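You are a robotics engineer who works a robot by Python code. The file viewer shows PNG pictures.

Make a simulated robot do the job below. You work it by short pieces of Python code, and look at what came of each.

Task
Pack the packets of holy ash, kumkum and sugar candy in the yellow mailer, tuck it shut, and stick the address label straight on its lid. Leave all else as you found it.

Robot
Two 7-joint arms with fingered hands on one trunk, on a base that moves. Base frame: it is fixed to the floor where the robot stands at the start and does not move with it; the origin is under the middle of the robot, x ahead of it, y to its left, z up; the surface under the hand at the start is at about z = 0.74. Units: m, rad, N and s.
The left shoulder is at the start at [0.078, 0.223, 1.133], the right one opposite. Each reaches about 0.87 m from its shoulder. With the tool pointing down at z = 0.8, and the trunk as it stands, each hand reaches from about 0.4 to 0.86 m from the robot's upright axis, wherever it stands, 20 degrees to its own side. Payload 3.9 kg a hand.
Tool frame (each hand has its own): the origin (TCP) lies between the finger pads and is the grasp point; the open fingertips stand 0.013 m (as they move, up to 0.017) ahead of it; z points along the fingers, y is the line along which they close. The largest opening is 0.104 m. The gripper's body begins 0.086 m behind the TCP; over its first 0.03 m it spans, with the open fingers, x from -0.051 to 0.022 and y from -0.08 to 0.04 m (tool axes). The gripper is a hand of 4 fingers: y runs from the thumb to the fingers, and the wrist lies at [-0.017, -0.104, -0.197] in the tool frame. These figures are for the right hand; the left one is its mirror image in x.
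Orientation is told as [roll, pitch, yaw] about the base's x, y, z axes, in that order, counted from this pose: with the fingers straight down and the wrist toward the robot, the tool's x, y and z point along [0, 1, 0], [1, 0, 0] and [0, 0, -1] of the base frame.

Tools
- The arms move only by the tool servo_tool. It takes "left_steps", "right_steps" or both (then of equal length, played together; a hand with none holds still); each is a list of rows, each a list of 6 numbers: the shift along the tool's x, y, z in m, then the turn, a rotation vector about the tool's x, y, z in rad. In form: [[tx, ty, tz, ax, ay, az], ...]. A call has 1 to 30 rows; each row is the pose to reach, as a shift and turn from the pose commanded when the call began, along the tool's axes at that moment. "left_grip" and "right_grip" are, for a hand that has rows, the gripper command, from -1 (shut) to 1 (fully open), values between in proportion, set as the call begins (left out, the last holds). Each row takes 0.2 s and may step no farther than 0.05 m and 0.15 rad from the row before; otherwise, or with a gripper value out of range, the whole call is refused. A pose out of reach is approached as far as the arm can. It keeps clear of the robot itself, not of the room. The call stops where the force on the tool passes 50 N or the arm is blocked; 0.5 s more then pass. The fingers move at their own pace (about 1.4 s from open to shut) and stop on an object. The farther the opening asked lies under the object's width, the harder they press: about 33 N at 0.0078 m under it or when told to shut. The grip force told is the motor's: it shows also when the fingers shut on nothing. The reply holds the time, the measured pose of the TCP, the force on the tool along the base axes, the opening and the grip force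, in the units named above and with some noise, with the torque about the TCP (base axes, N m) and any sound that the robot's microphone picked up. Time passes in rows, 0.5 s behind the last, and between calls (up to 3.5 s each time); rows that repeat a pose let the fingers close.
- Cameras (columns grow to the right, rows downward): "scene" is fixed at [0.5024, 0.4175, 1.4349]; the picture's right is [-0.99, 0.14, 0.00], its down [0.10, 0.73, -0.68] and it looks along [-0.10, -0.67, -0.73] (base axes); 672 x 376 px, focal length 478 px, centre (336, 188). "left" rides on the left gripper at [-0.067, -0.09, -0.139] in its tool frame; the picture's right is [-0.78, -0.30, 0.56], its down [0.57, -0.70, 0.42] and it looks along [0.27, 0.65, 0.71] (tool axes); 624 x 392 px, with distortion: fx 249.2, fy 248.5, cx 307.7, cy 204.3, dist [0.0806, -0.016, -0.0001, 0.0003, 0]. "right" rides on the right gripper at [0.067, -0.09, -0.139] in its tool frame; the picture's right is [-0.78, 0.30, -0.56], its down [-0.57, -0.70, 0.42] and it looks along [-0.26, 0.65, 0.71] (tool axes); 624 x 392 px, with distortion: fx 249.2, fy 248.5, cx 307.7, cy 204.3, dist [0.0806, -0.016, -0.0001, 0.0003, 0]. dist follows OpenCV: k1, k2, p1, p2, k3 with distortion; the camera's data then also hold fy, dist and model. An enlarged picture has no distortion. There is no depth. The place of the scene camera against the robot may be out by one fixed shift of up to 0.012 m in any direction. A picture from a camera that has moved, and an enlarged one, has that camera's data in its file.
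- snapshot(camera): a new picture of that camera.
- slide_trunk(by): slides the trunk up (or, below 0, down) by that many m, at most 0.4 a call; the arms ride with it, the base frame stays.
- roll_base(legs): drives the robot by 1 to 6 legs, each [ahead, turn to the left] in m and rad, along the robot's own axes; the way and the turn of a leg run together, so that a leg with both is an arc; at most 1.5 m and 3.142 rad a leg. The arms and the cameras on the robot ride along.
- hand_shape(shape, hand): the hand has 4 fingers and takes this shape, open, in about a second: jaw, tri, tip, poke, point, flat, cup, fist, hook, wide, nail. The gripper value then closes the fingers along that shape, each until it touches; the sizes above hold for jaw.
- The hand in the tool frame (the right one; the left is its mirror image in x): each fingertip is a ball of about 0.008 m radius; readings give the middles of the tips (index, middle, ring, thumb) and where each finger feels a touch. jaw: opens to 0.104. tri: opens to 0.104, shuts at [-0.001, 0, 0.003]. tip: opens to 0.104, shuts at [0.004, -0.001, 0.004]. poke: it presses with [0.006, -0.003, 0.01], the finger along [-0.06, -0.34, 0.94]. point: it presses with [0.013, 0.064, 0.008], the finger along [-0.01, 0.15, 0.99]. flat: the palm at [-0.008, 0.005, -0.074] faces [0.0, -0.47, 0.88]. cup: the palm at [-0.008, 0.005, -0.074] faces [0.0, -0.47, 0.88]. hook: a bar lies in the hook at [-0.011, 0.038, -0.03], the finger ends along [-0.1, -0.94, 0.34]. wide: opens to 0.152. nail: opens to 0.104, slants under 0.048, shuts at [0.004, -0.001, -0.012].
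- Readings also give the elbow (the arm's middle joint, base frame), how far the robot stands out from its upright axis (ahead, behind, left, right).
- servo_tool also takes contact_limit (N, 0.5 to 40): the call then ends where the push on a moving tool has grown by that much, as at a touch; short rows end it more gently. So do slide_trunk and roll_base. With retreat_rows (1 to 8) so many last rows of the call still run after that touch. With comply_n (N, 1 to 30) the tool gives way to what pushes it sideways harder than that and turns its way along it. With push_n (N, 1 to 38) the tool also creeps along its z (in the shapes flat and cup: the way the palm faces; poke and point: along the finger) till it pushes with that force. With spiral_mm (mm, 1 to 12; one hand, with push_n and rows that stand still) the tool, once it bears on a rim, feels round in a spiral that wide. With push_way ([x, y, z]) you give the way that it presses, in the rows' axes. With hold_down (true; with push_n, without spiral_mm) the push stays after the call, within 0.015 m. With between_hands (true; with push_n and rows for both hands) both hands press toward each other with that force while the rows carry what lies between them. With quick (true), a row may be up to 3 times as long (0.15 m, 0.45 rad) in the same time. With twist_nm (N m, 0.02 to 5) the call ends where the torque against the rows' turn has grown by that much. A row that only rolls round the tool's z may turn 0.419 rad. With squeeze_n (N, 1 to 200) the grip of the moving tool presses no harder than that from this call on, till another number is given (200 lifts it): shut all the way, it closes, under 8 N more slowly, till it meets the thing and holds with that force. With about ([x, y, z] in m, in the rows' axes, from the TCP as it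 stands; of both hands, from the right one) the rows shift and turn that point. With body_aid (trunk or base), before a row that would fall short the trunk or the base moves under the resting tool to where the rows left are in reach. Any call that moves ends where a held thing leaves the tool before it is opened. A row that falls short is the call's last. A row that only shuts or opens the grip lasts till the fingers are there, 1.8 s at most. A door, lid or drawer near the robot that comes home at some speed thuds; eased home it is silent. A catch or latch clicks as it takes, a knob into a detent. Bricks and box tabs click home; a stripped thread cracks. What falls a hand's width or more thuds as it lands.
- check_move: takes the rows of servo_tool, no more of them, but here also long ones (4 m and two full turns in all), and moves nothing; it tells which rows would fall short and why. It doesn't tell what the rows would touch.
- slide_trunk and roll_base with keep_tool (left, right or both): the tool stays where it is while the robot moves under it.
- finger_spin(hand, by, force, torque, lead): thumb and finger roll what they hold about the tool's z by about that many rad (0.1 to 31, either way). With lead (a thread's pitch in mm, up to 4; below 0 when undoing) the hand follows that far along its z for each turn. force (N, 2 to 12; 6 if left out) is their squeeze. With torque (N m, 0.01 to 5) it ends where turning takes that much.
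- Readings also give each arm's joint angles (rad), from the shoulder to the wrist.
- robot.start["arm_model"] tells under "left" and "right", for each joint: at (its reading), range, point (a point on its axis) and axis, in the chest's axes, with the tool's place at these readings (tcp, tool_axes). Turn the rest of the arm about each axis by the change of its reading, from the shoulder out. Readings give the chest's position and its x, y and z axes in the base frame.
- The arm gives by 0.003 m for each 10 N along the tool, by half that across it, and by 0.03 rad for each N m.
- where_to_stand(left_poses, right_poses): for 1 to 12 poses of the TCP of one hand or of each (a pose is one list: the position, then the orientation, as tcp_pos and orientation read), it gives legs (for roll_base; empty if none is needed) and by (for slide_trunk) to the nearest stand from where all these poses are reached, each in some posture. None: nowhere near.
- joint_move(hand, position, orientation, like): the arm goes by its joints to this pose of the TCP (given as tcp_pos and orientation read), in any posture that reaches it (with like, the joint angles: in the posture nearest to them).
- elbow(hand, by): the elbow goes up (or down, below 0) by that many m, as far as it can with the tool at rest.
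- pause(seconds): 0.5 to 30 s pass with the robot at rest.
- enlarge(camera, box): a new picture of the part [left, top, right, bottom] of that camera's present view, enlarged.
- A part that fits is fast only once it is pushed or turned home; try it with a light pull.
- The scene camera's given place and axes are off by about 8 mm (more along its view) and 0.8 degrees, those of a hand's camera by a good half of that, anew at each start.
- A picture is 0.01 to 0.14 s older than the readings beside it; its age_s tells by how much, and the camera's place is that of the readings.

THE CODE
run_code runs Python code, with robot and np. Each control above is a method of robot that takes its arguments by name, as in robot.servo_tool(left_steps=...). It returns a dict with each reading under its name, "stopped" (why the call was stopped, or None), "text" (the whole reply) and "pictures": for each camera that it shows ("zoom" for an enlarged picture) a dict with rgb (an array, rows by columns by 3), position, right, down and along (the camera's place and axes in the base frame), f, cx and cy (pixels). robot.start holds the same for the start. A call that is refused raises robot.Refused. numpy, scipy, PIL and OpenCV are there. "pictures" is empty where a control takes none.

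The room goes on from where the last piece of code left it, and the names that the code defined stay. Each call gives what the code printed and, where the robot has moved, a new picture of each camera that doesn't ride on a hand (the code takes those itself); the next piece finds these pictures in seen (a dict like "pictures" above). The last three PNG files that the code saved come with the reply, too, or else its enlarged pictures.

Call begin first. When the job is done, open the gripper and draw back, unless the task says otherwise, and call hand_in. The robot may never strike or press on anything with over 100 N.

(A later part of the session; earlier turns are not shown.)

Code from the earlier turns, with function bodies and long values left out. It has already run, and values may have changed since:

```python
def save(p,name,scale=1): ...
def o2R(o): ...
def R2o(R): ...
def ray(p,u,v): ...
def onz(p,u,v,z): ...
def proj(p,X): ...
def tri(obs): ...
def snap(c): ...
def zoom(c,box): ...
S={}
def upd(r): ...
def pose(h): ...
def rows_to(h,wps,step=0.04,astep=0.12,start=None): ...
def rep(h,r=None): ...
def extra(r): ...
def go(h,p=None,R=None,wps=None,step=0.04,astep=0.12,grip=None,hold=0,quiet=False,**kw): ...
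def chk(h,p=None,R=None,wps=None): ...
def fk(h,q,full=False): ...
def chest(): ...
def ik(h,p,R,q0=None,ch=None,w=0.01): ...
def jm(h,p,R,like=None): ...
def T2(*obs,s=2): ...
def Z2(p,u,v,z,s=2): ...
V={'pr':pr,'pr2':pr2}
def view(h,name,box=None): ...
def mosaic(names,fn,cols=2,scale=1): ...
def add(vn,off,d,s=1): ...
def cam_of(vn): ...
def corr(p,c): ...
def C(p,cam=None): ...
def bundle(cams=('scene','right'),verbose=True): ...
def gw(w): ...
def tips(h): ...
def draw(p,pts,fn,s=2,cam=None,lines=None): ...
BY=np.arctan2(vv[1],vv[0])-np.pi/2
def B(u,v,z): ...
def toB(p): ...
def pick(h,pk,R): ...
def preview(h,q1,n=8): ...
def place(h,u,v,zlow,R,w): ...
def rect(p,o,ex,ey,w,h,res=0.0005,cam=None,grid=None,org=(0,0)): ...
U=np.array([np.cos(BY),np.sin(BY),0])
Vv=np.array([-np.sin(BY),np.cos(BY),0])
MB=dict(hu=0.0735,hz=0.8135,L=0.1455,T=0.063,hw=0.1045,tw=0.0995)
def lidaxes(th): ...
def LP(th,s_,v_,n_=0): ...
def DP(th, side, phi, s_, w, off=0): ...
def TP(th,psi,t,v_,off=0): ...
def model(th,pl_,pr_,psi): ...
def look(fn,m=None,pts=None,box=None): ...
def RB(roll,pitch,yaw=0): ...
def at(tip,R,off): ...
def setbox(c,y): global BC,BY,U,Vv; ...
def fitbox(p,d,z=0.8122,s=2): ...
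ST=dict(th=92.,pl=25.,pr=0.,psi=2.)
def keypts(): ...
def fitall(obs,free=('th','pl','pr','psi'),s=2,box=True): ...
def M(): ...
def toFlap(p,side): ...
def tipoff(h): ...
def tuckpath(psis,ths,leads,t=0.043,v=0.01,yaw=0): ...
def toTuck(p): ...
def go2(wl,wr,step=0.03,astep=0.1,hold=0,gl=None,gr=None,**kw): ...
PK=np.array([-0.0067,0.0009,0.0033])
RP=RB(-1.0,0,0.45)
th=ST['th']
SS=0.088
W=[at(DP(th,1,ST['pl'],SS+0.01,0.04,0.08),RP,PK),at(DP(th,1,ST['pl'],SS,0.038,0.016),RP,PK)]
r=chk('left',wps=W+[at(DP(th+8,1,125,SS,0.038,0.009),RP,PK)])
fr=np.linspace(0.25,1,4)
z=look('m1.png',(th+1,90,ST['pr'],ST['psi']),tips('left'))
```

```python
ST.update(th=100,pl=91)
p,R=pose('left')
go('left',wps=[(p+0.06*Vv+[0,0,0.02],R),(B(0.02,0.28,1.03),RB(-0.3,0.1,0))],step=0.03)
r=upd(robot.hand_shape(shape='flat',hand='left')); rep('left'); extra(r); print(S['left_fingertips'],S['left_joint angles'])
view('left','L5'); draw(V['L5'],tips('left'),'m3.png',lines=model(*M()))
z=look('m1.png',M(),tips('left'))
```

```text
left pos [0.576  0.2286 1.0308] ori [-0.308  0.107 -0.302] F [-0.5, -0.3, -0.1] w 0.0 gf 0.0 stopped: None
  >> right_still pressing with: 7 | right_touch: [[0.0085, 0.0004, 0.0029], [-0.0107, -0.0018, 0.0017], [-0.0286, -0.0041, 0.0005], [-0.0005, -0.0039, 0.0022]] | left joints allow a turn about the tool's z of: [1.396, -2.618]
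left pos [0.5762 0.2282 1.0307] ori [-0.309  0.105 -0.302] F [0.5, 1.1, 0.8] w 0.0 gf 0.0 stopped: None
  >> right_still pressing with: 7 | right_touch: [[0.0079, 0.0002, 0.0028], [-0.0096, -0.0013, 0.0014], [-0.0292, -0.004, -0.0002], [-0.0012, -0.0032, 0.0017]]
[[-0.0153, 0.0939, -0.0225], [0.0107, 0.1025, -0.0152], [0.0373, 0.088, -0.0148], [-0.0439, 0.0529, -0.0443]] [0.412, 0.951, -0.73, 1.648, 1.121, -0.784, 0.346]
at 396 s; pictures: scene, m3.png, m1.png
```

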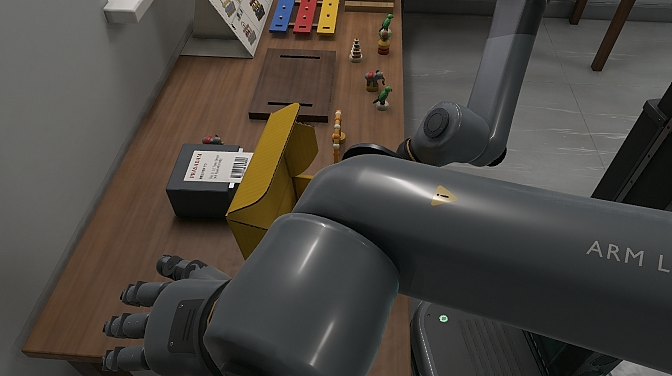

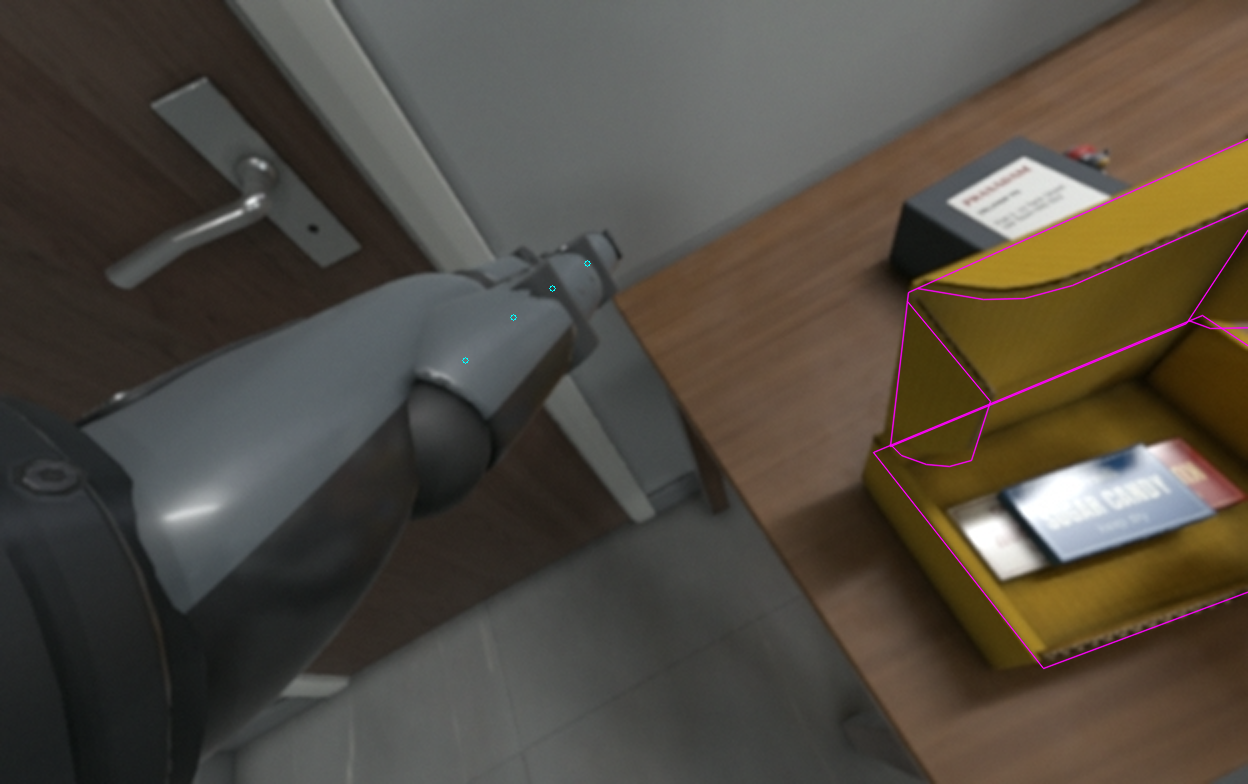

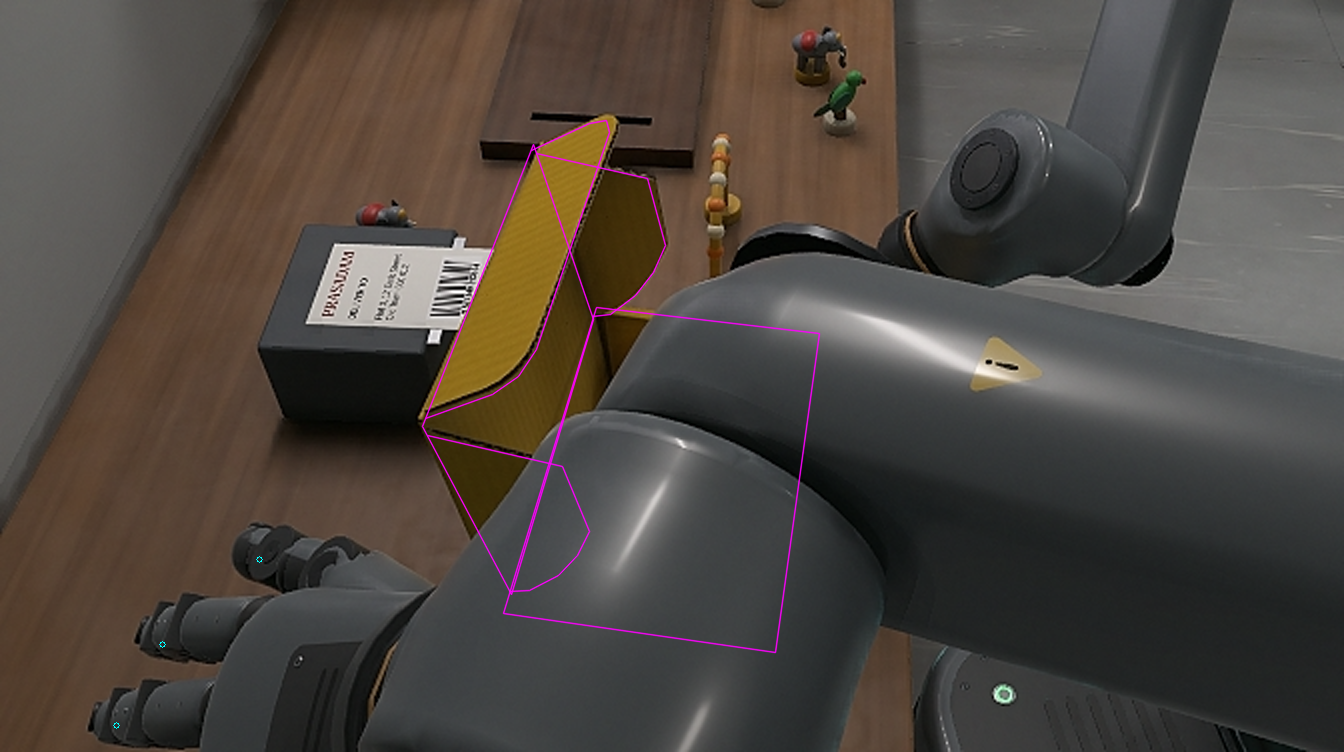

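```python
PD=np.array([0.011,0.079,-0.0176])
RF=RB(-0.15,0.22,0)
nF=RF@np.array([0,-0.47,0.88])
def crease(th,v): return LP(th,MB['L']+0.002,v,-0.003)
V0=0.055
W=[at(crease(100,0.15)-0.07*nF,RF,PD),at(crease(100,V0)-0.05*nF,RF,PD),at(crease(100,V0)-0.01*nF,RF,PD)]
Wc=[at(crease(t,V0),RF,PD) for t in range(100,69,-5)]
r=chk('left',wps=W+Wc)
if 'every row' in r['text']:
    go('left',wps=W,step=0.025)
    go('left',wps=Wc,step=0.007,hold=3,contact_limit=6)
    view('left','L5'); draw(V['L5'],tips('left'),'m3.png',lines=model(70,91,87,66))
    view('right','R5'); draw(V['R5'],tips('left'),'m2.png',lines=model(70,91,87,66))
    z=look('m1.png',(70,91,87,66),tips('left'))
```

```text
every row is in reach
left fingertips at the last pose, as now bent (base frame): [[0.524, -0.019, 0.96], [0.54, 0.003, 0.949], [0.54, 0.032, 0.95], [0.487, -0.03, 0.994]]
left pos [ 0.5128 -0.0004  0.9675] ori [-0.153  0.218 -0.299] F [0.3, 0.2, -0.1] w 0.0961 gf 0.1 stopped: None
  >> right_still pressing with: 7 | right_touch: [[0.0081, 0.0, 0.0032], [-0.0096, -0.0019, 0.0021], [-0.0295, -0.0042, 0.0008], [-0.002, -0.0032, 0.0021]] | left joints allow a turn about the tool's z of: [1.745, -1.745]
left pos [0.4328 0.0207 0.9558] ori [-0.15   0.209 -0.301] F [1.2, -0.4, 1.8] w 0.0961 gf 0.0 stopped: None
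  >> left_mean force: [1.47, 0.09, 2.08] | left_touch: [-, -, [0.0388, 0.0923, -0.0207], -] | right_mean force: [0.44, -0.49, 6.77] | right_still pressing with: 7 | right_touch: [[0.008, -0.0005, 0.0031], [-0.0103, -0.0018, 0.002], [-0.0293, -0.0038, 0.0013], [-0.0001, -0.0043, 0.002]] | left joints allow a turn about the tool's z of: [3.665, -1.571]
at 404 s; pictures: scene, m3.png, m2.png, m1.png
```

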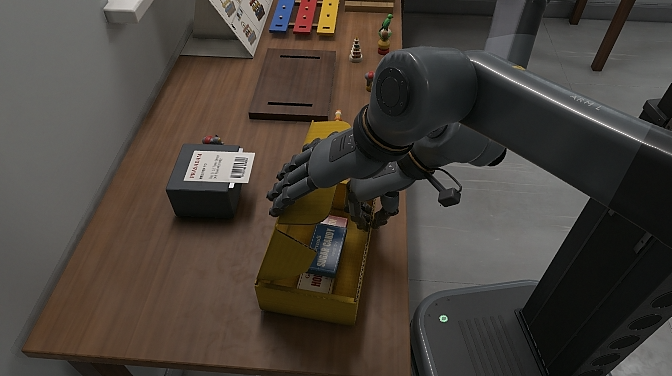

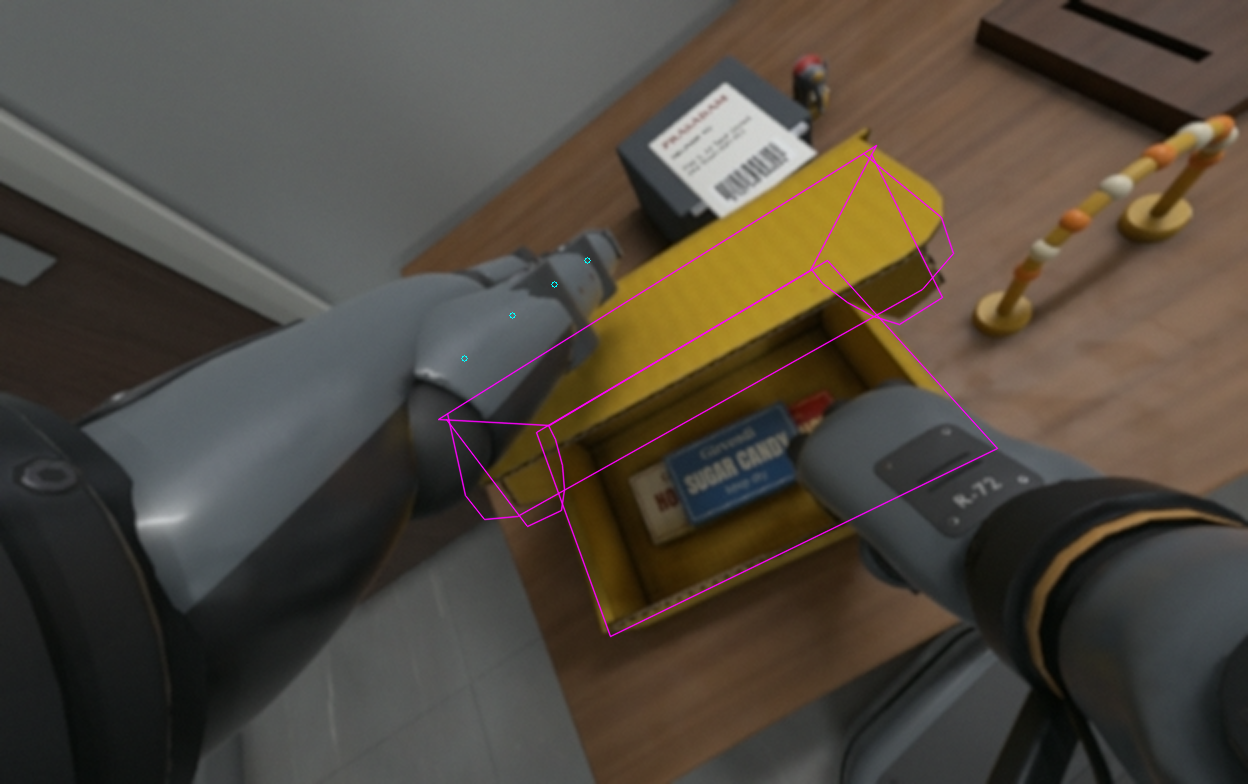

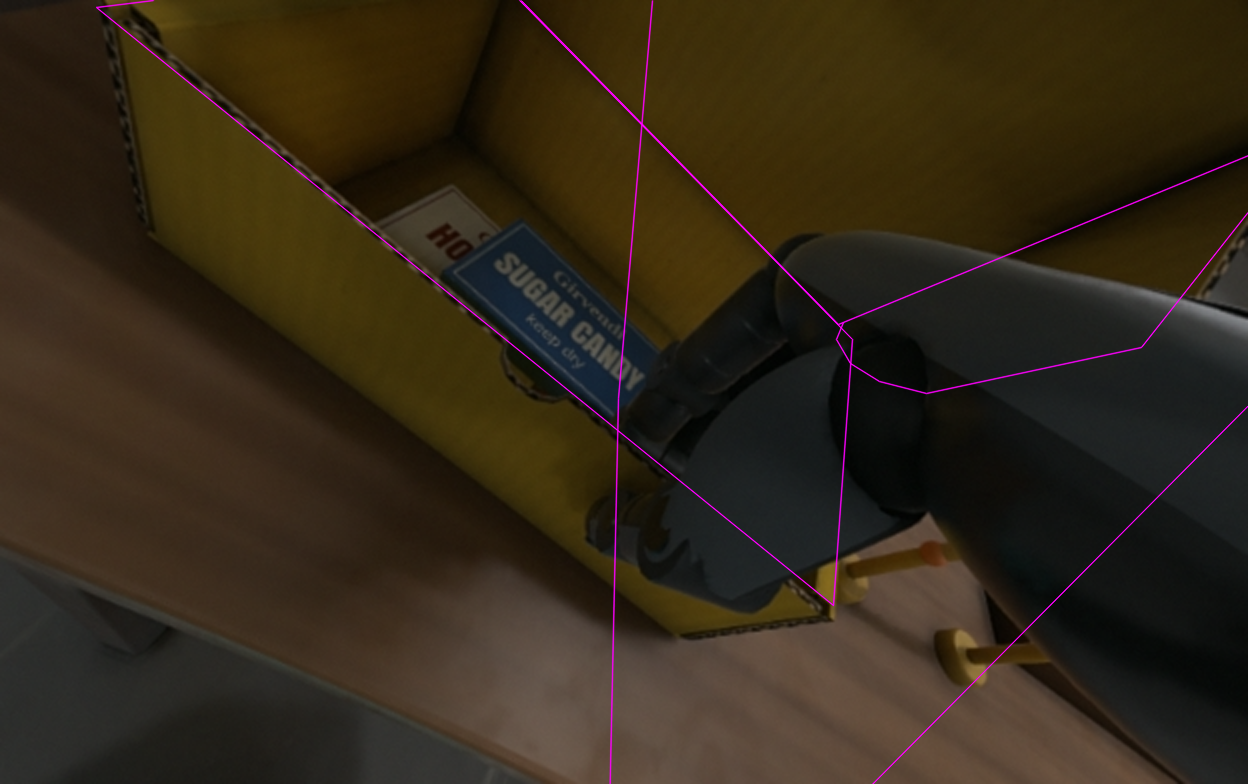

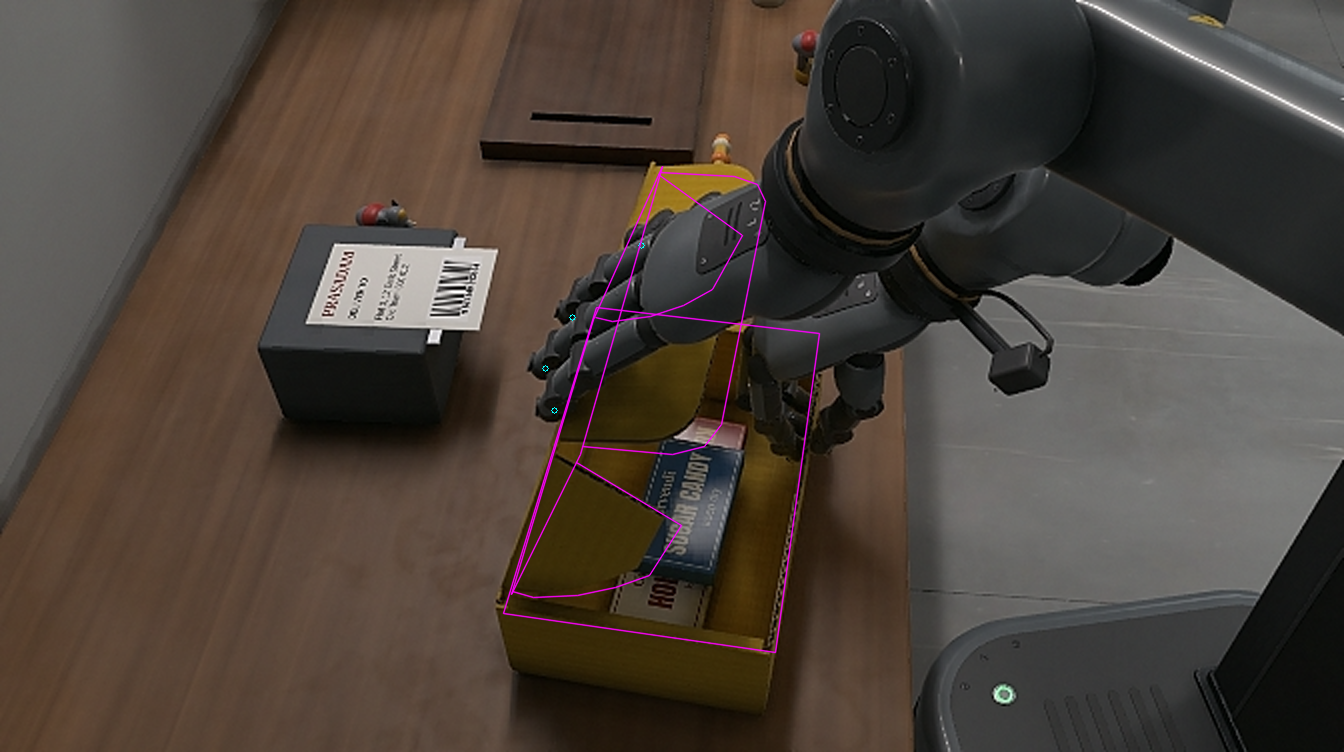

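```python
p,R=pose('right')
r=upd(robot.servo_tool(right_steps=[[0,0,-0.001,0,0,0]]*4,right_grip=gw(0.03))); rep('right'); extra(r)
go('right',wps=[(p+[0,0,0.045]-0.003*U,R),(p+[0,0,0.055]-0.04*U-0.04*Vv,R),(B(-0.12,-0.22,0.92),RB(0.4,0,0.3))],step=0.02)
rep('left')
view('right','R5'); draw(V['R5'],tips('left'),'m2.png',lines=model(74,91,87,66))
z=look('m1.png',(74,91,87,66),tips('left'))
```

```text
right pos [ 0.3885 -0.0536  0.789 ] ori [ 0.003  0.    -0.213] F [0.1, 0.3, 0.7] w 0.0283 gf 0.1 stopped: None
  >> left_mean force: [0.78, -0.04, 0.89] | left_touch: [-, -, [0.0394, 0.0901, -0.0214], -] | right_mean force: [0.07, -0.02, 0.5] | right joints allow a turn about the tool's z of: [0.698, -2.618]
right pos [ 0.2925 -0.2099  0.9181] ori [ 0.398 -0.002  0.   ] F [0.4, 0.0, 1.1] w 0.0283 gf 0.0 stopped: None
  >> left_touch: [-, -, [0.0389, 0.0866, -0.0247], -] | right joints allow a turn about the tool's z of: [2.618, -5.236]
left pos [0.4319 0.0212 0.9556] ori [-0.151  0.217 -0.298] F [1.2, -0.4, 0.4] w 0.0961 gf 0.0 stopped: None
at 409 s; pictures: scene, m2.png, m1.png
```

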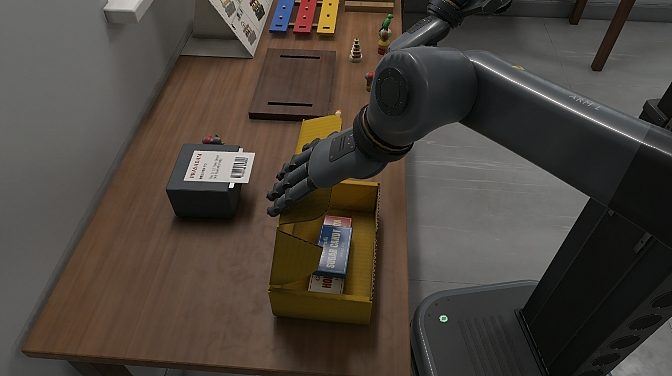

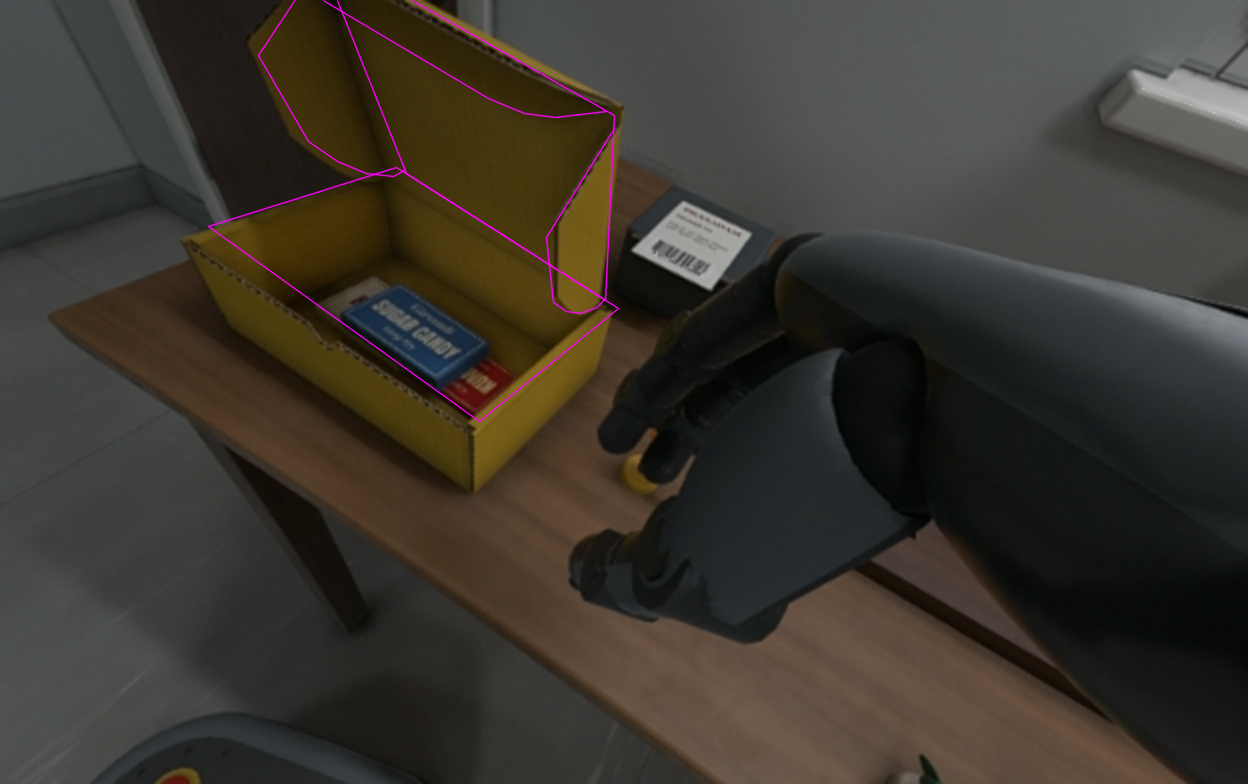

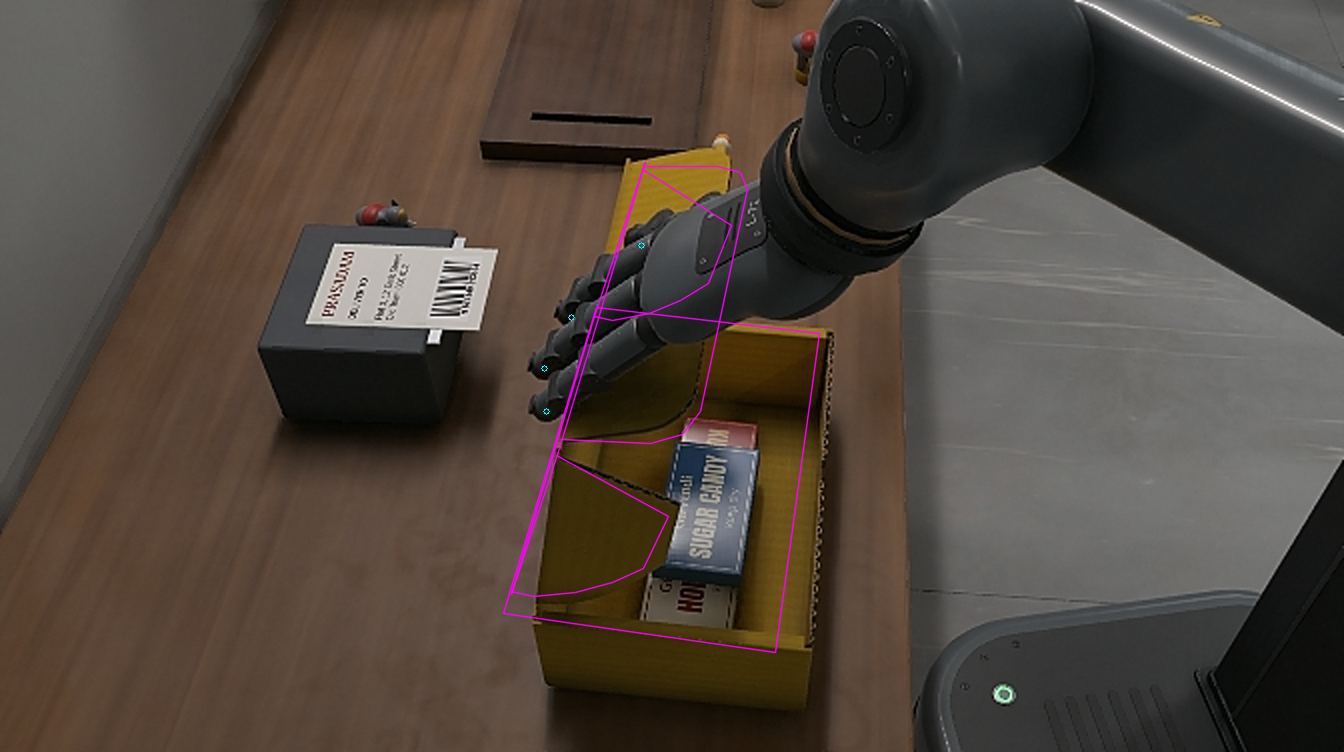

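```python
ST.update(th=81)
fitall([(z,dict(FR=(834,331),TR=(626,160),L1=(678,502),BL=(533,620),FL=(812,650))),
 (V['R5'],dict(TR=(622,106),R1=(556,226),R2=(562,300),L1=(249,42),L2=(296,137),FL=(181,243),FR=(472,432),BR=(608,309)))],free=('th','pl','pr'))
RF2=RB(-0.08,-0.03,BYd:=-0.30-BY)
PD2=PD-0.008*np.array([0,0.88,0.47])
t0=ST['th']
Wc=[at(crease(t0-3,V0-0.003),RB(-0.11,0.1,BYd),PD)]+[at(crease(t,V0-0.005-0.03*(t0-t)/30),RF2,PD2) for t in np.linspace(t0-8,47,6)]
r=chk('left',wps=Wc)
if 'every row' in r['text']:
    go('left',wps=Wc,step=0.007,astep=0.05,hold=3,contact_limit=7)
    view('right','R5'); draw(V['R5'],tips('left'),'m2.png',lines=model(50,ST['pl'],ST['pr'],66))
    z=look('m1.png',(50,ST['pl'],ST['pr'],66),tips('left'))
```

```text
box [ 0.4602 -0.0305] -0.2585 moved [-0.006  -0.0042] -2.0 {'th': 80.2, 'pl': 96.4, 'pr': 81.4, 'psi': 65.9} res mm [-1.3  0.   3.8 -2.   2.1 -2.8  0.7  1.2 -1.6  0.2 -0.9 -1.9  3.5 -0.5
 -1.2 -0.8  0.3 -0.3 -1.9  0.   0.7 -4.3  0.4  0.5  0.8  1.9]
every row is in reach
left fingertips at the last pose, as now bent (base frame): [[0.453, -0.042, 0.928], [0.472, -0.019, 0.921], [0.472, 0.011, 0.923], [0.409, -0.051, 0.951]]
left pos [0.3676 0.0011 0.9016] ori [-0.071 -0.03  -0.298] F [1.8, 0.2, 2.1] w 0.0002 gf 0.0 stopped: None
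  >> left_mean force: [0.71, 0.57, 2.21] | left_touch: [-, -, [0.0367, 0.0744, -0.028], -] | right_mean force: [0.03, -0.13, 0.16] | left joints allow a turn about the tool's z of: [4.189, -1.222]
at 415 s; pictures: scene, m2.png, m1.png
```

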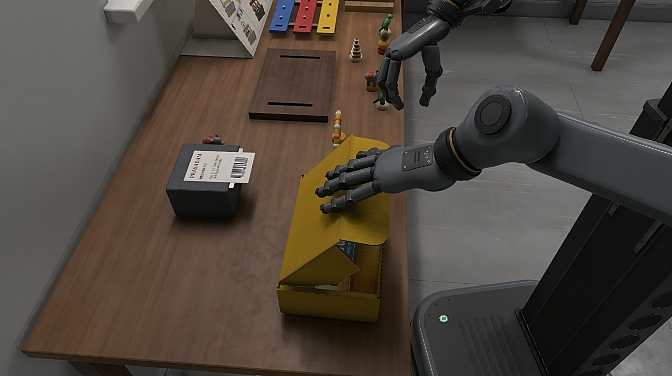

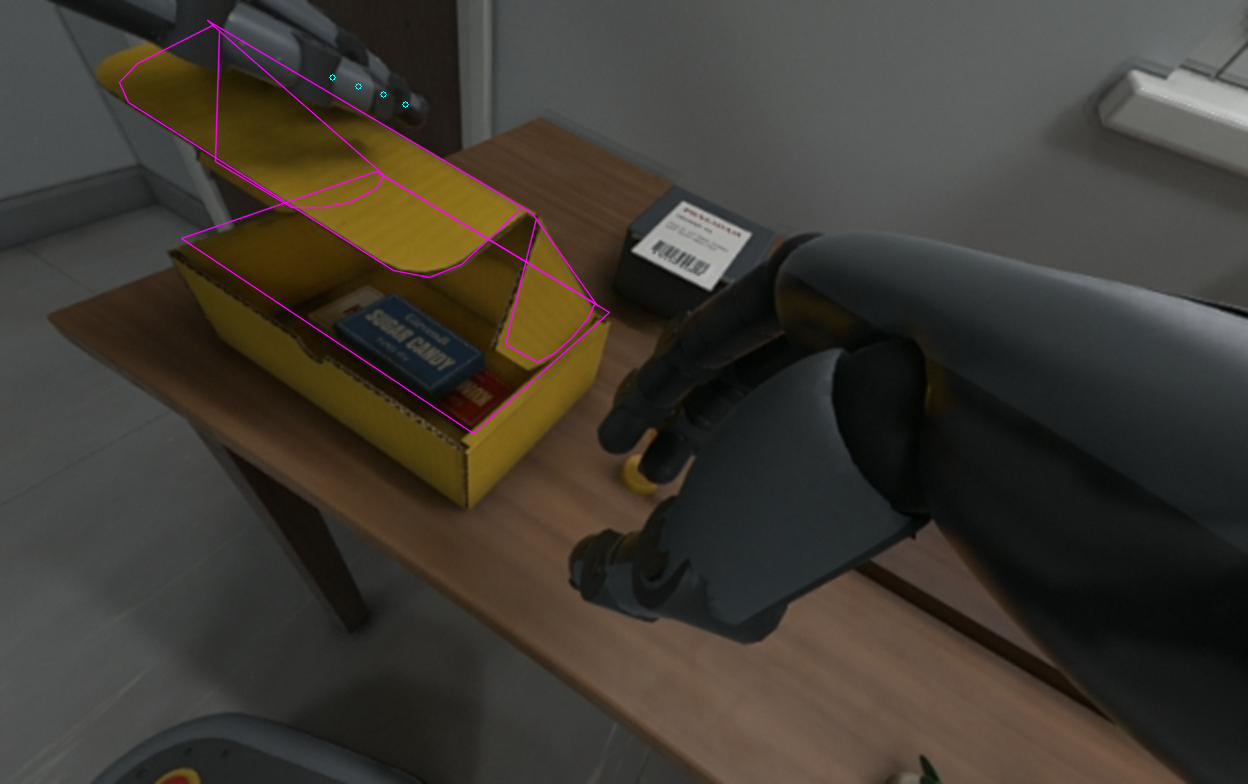

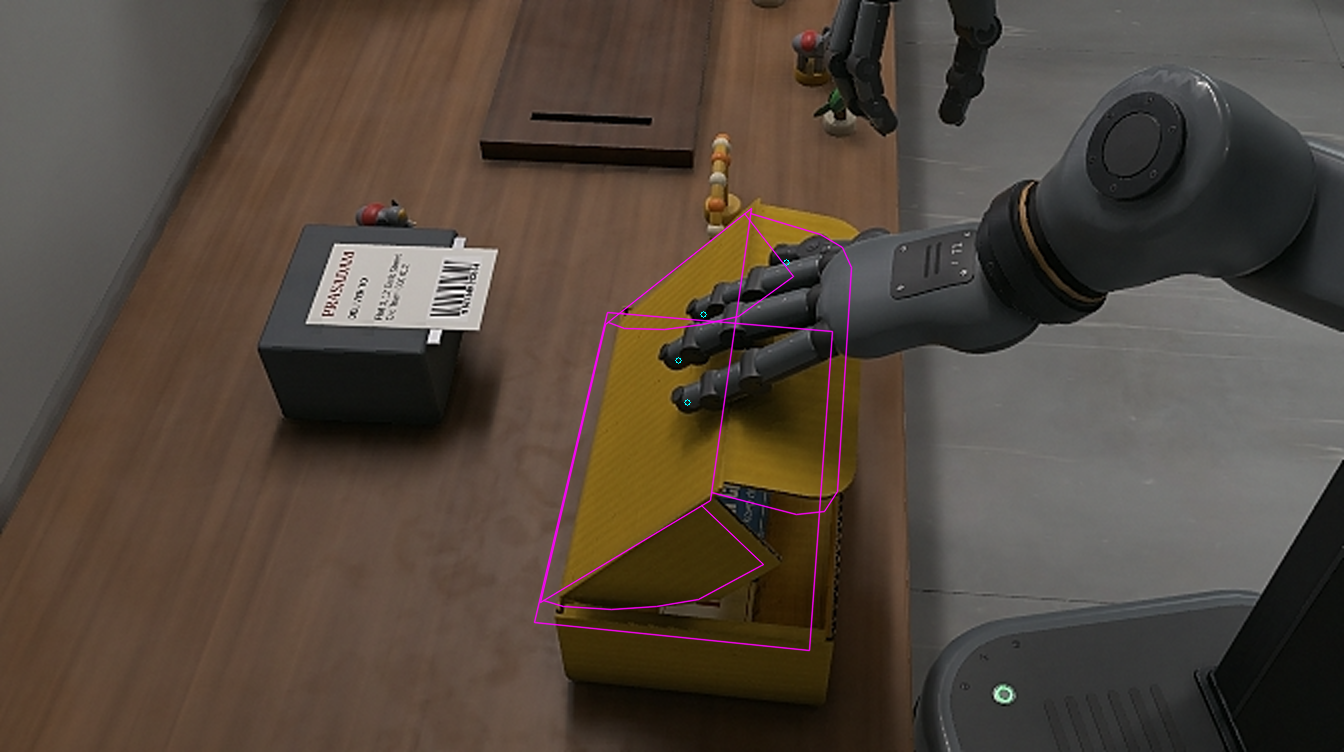

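```python
zr=zoom('right',[200,90,340,240]); zr['hand']='right'; save(zr,'m2.png',2)
ST.update(th=52)
fitall([(z,dict(TR=(759,200),TL=(722,485),L1=(781,557),BL=(555,612),FL=(836,642),BR=(621,309))),
 (V['R5'],dict(TR=(533,212),R1=(498,350),L1=(197,152),FL=(169,253),FR=(466,446),BR=(609,319)))],free=('th','pl','pr'))
z2=look('m1.png',M(),box=[260,240,400,330])
```

```text
box [ 0.4489 -0.0329] -0.2527 moved [-0.0173 -0.0067] -1.6 {'th': 52.8, 'pl': 92.4, 'pr': 84.3, 'psi': 65.9} res mm [ 0.2 -2.   0.1  0.9 -0.2  0.5  0.5  2.4 -3.2  0.5  1.  -0.6  1.2 -0.3
  0.7 -2.1 -0.4  3.5 -0.2 -3.   1.5  2.  -1.2  1.6]
at 415 s; pictures: m2.png, m1.png
```

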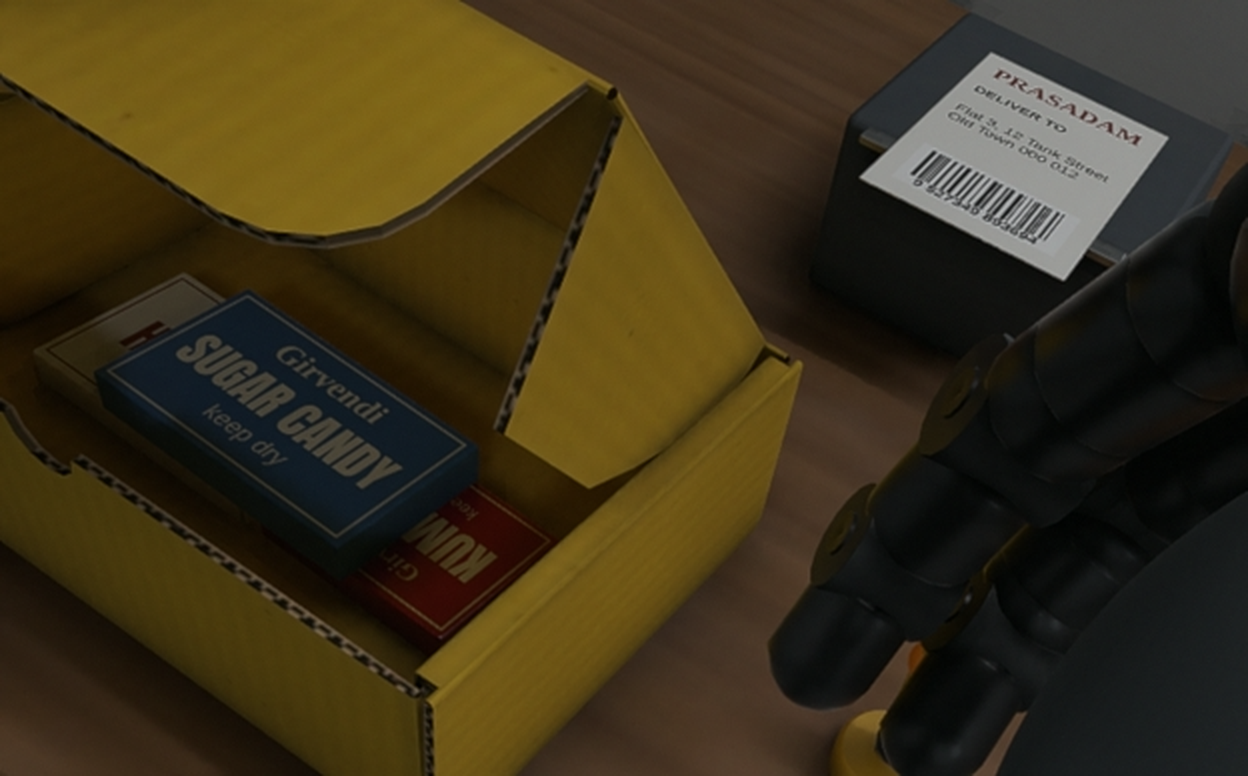

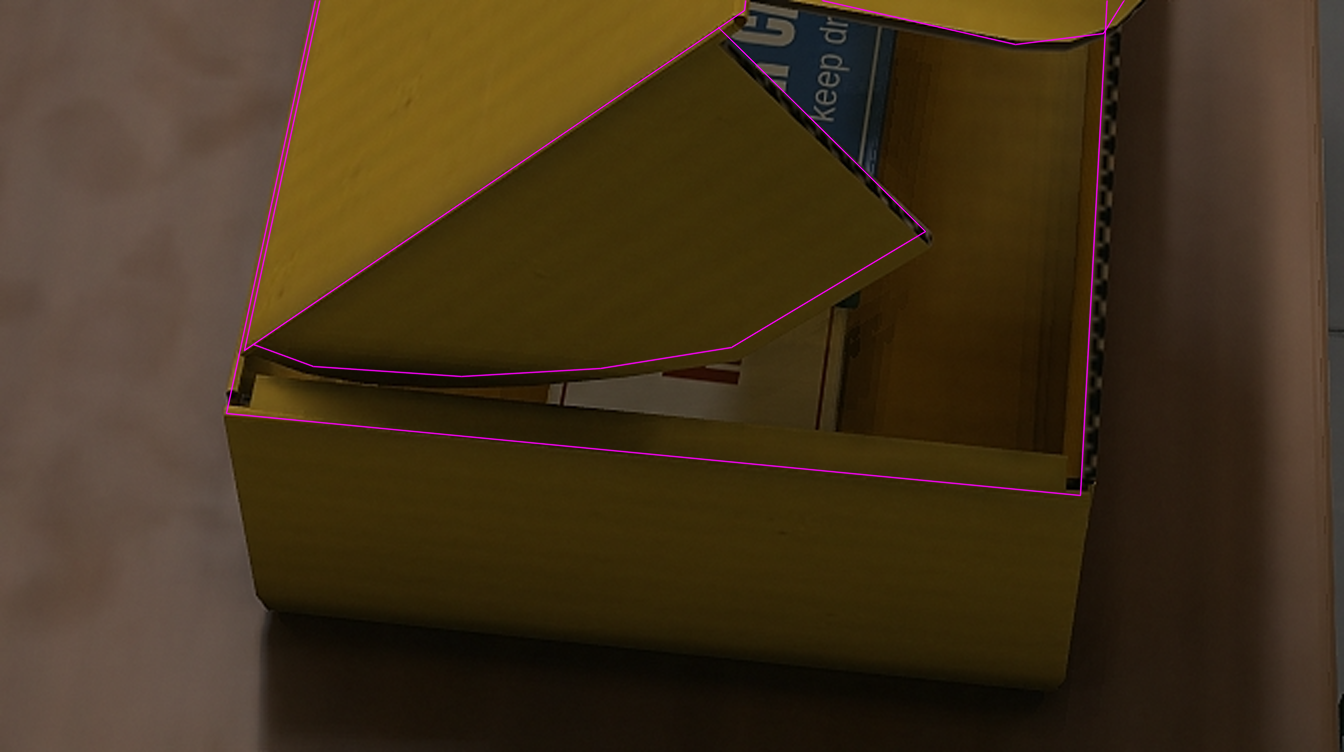

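```python
RF2=RB(-0.05,-0.03,-0.30-BY)
Wc=[at(crease(t,0.02),RF2,PD2) for t in np.linspace(45,22,6)]
go('left',wps=Wc,step=0.007,astep=0.05,hold=3,contact_limit=5)
view('right','R5'); draw(V['R5'],tips('left'),'m2.png',lines=model(25,ST['pl'],ST['pr'],66))
z=look('m1.png',(25,ST['pl'],ST['pr'],66),tips('left'))
```

```text
left pos [0.3211 0.0107 0.8469] ori [-0.056 -0.031 -0.301] F [0.1, -0.7, 1.7] w 0.0958 gf 0.1 stopped: None
  >> left_mean force: [0.19, -0.47, 1.85] | left_touch: [[-0.0159, 0.0913, -0.0183], [0.0109, 0.1036, -0.013], [0.039, 0.0938, -0.0178], -] | right_mean force: [-0.33, 0.16, -0.15] | left joints allow a turn about the tool's z of: [4.189, -1.222]
at 420 s; pictures: scene, m2.png, m1.png
```

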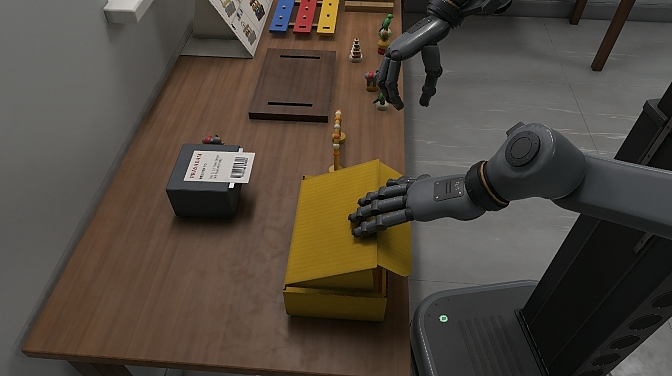

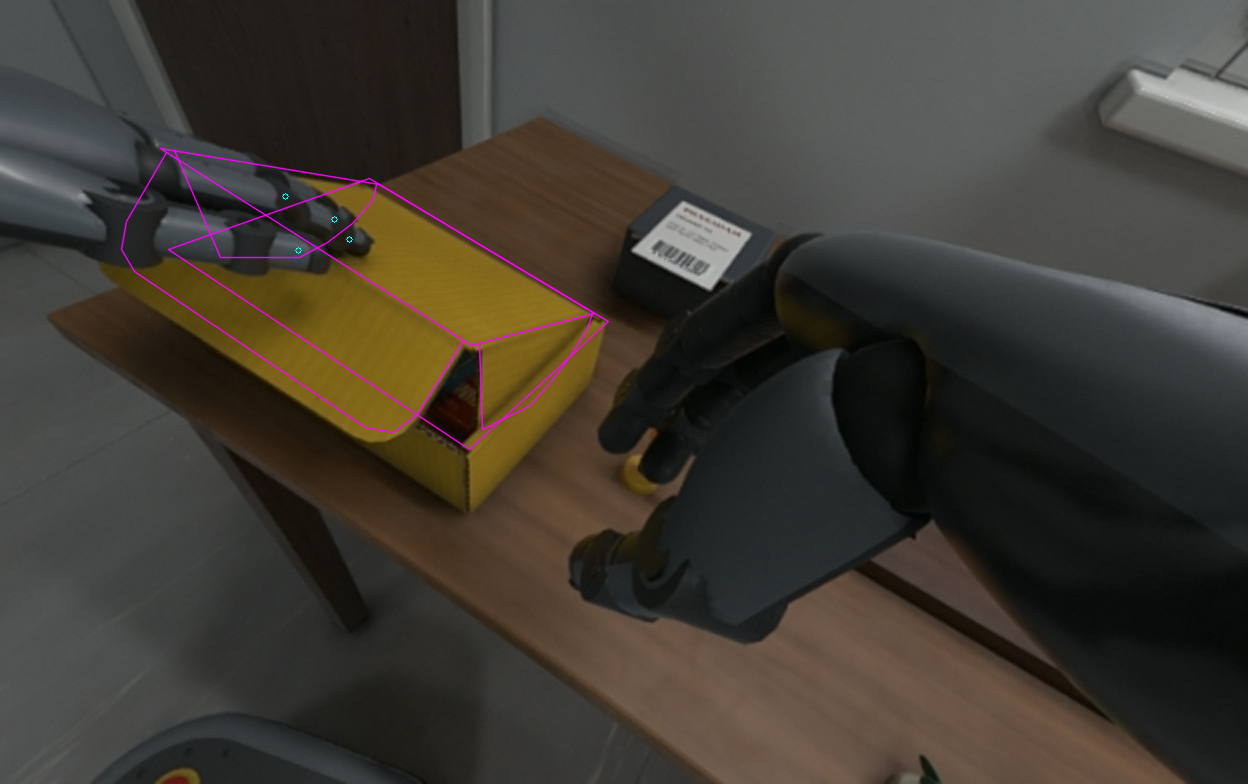

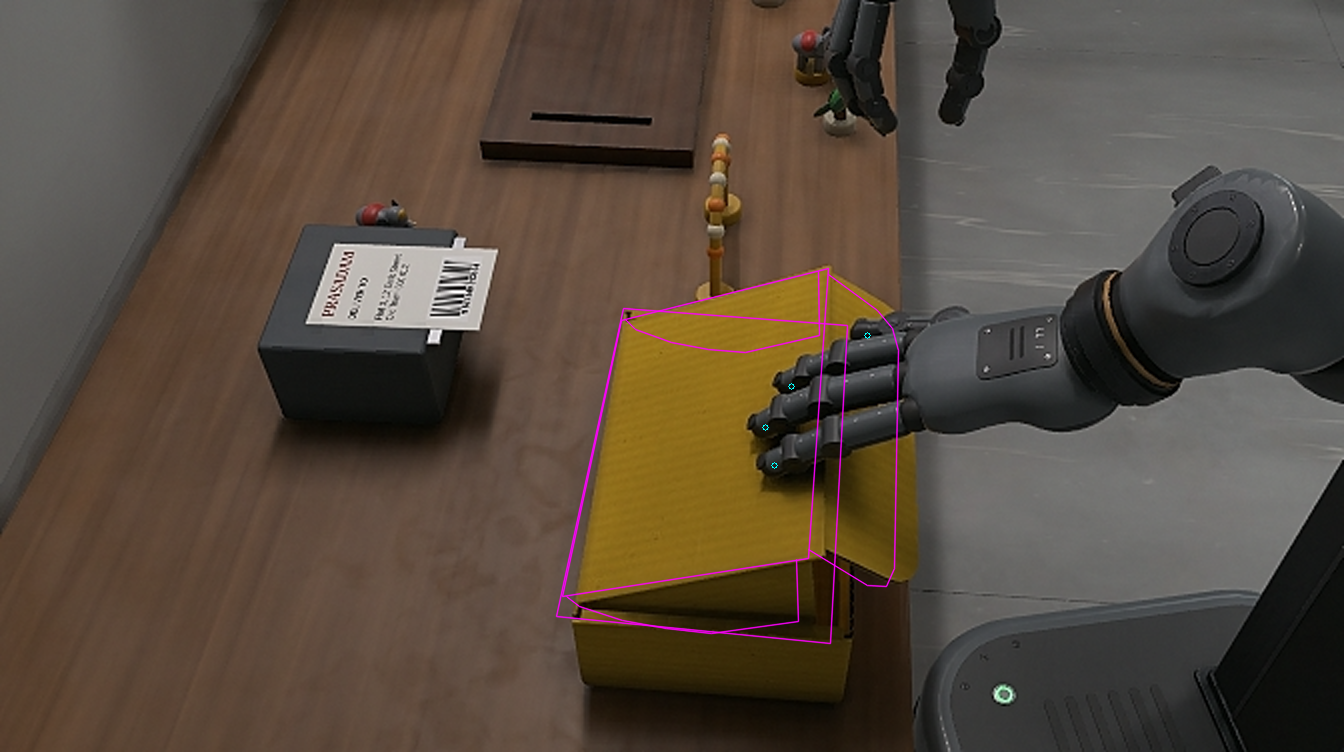

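```python
p,R=pose('left')
go('left',p+[0,0,-0.043]-0.004*U,R,step=0.005,hold=2,contact_limit=4)
view('right','R5'); draw(V['R5'],tips('left'),'m2.png',lines=model(6,ST['pl'],ST['pr'],66))
p,R=pose('left')
go('left',wps=[(p+[0,0,0.05]+0.01*U,R),(p+[0,0,0.12]+0.045*U,R)],step=0.008)
view('right','R6'); draw(V['R6'],tips('left'),'m3.png',lines=model(35,ST['pl'],ST['pr'],66))
z=look('m1.png',(35,ST['pl'],ST['pr'],66),tips('left'))
```

```text
left pos [0.32   0.0116 0.8049] ori [-0.055 -0.034 -0.3  ] F [1.5, 0.7, 4.6] w 0.0958 gf 0.0 stopped: None
  >> left_mean force: [0.82, -0.1, 3.06] | left_touch: [-, [0.012, 0.1049, -0.0139], [0.0381, 0.0954, -0.016], -] | right_mean force: [-0.06, -0.22, 0.24] | left joints allow a turn about the tool's z of: [4.189, -1.222]
left pos [0.3623 0.0005 0.9229] ori [-0.058 -0.026 -0.299] F [-0.4, -0.7, -0.3] w 0.0958 gf 0.0 stopped: None
  >> left joints allow a turn about the tool's z of: [4.014, -1.222]
at 428 s; pictures: scene, m2.png, m3.png, m1.png
```

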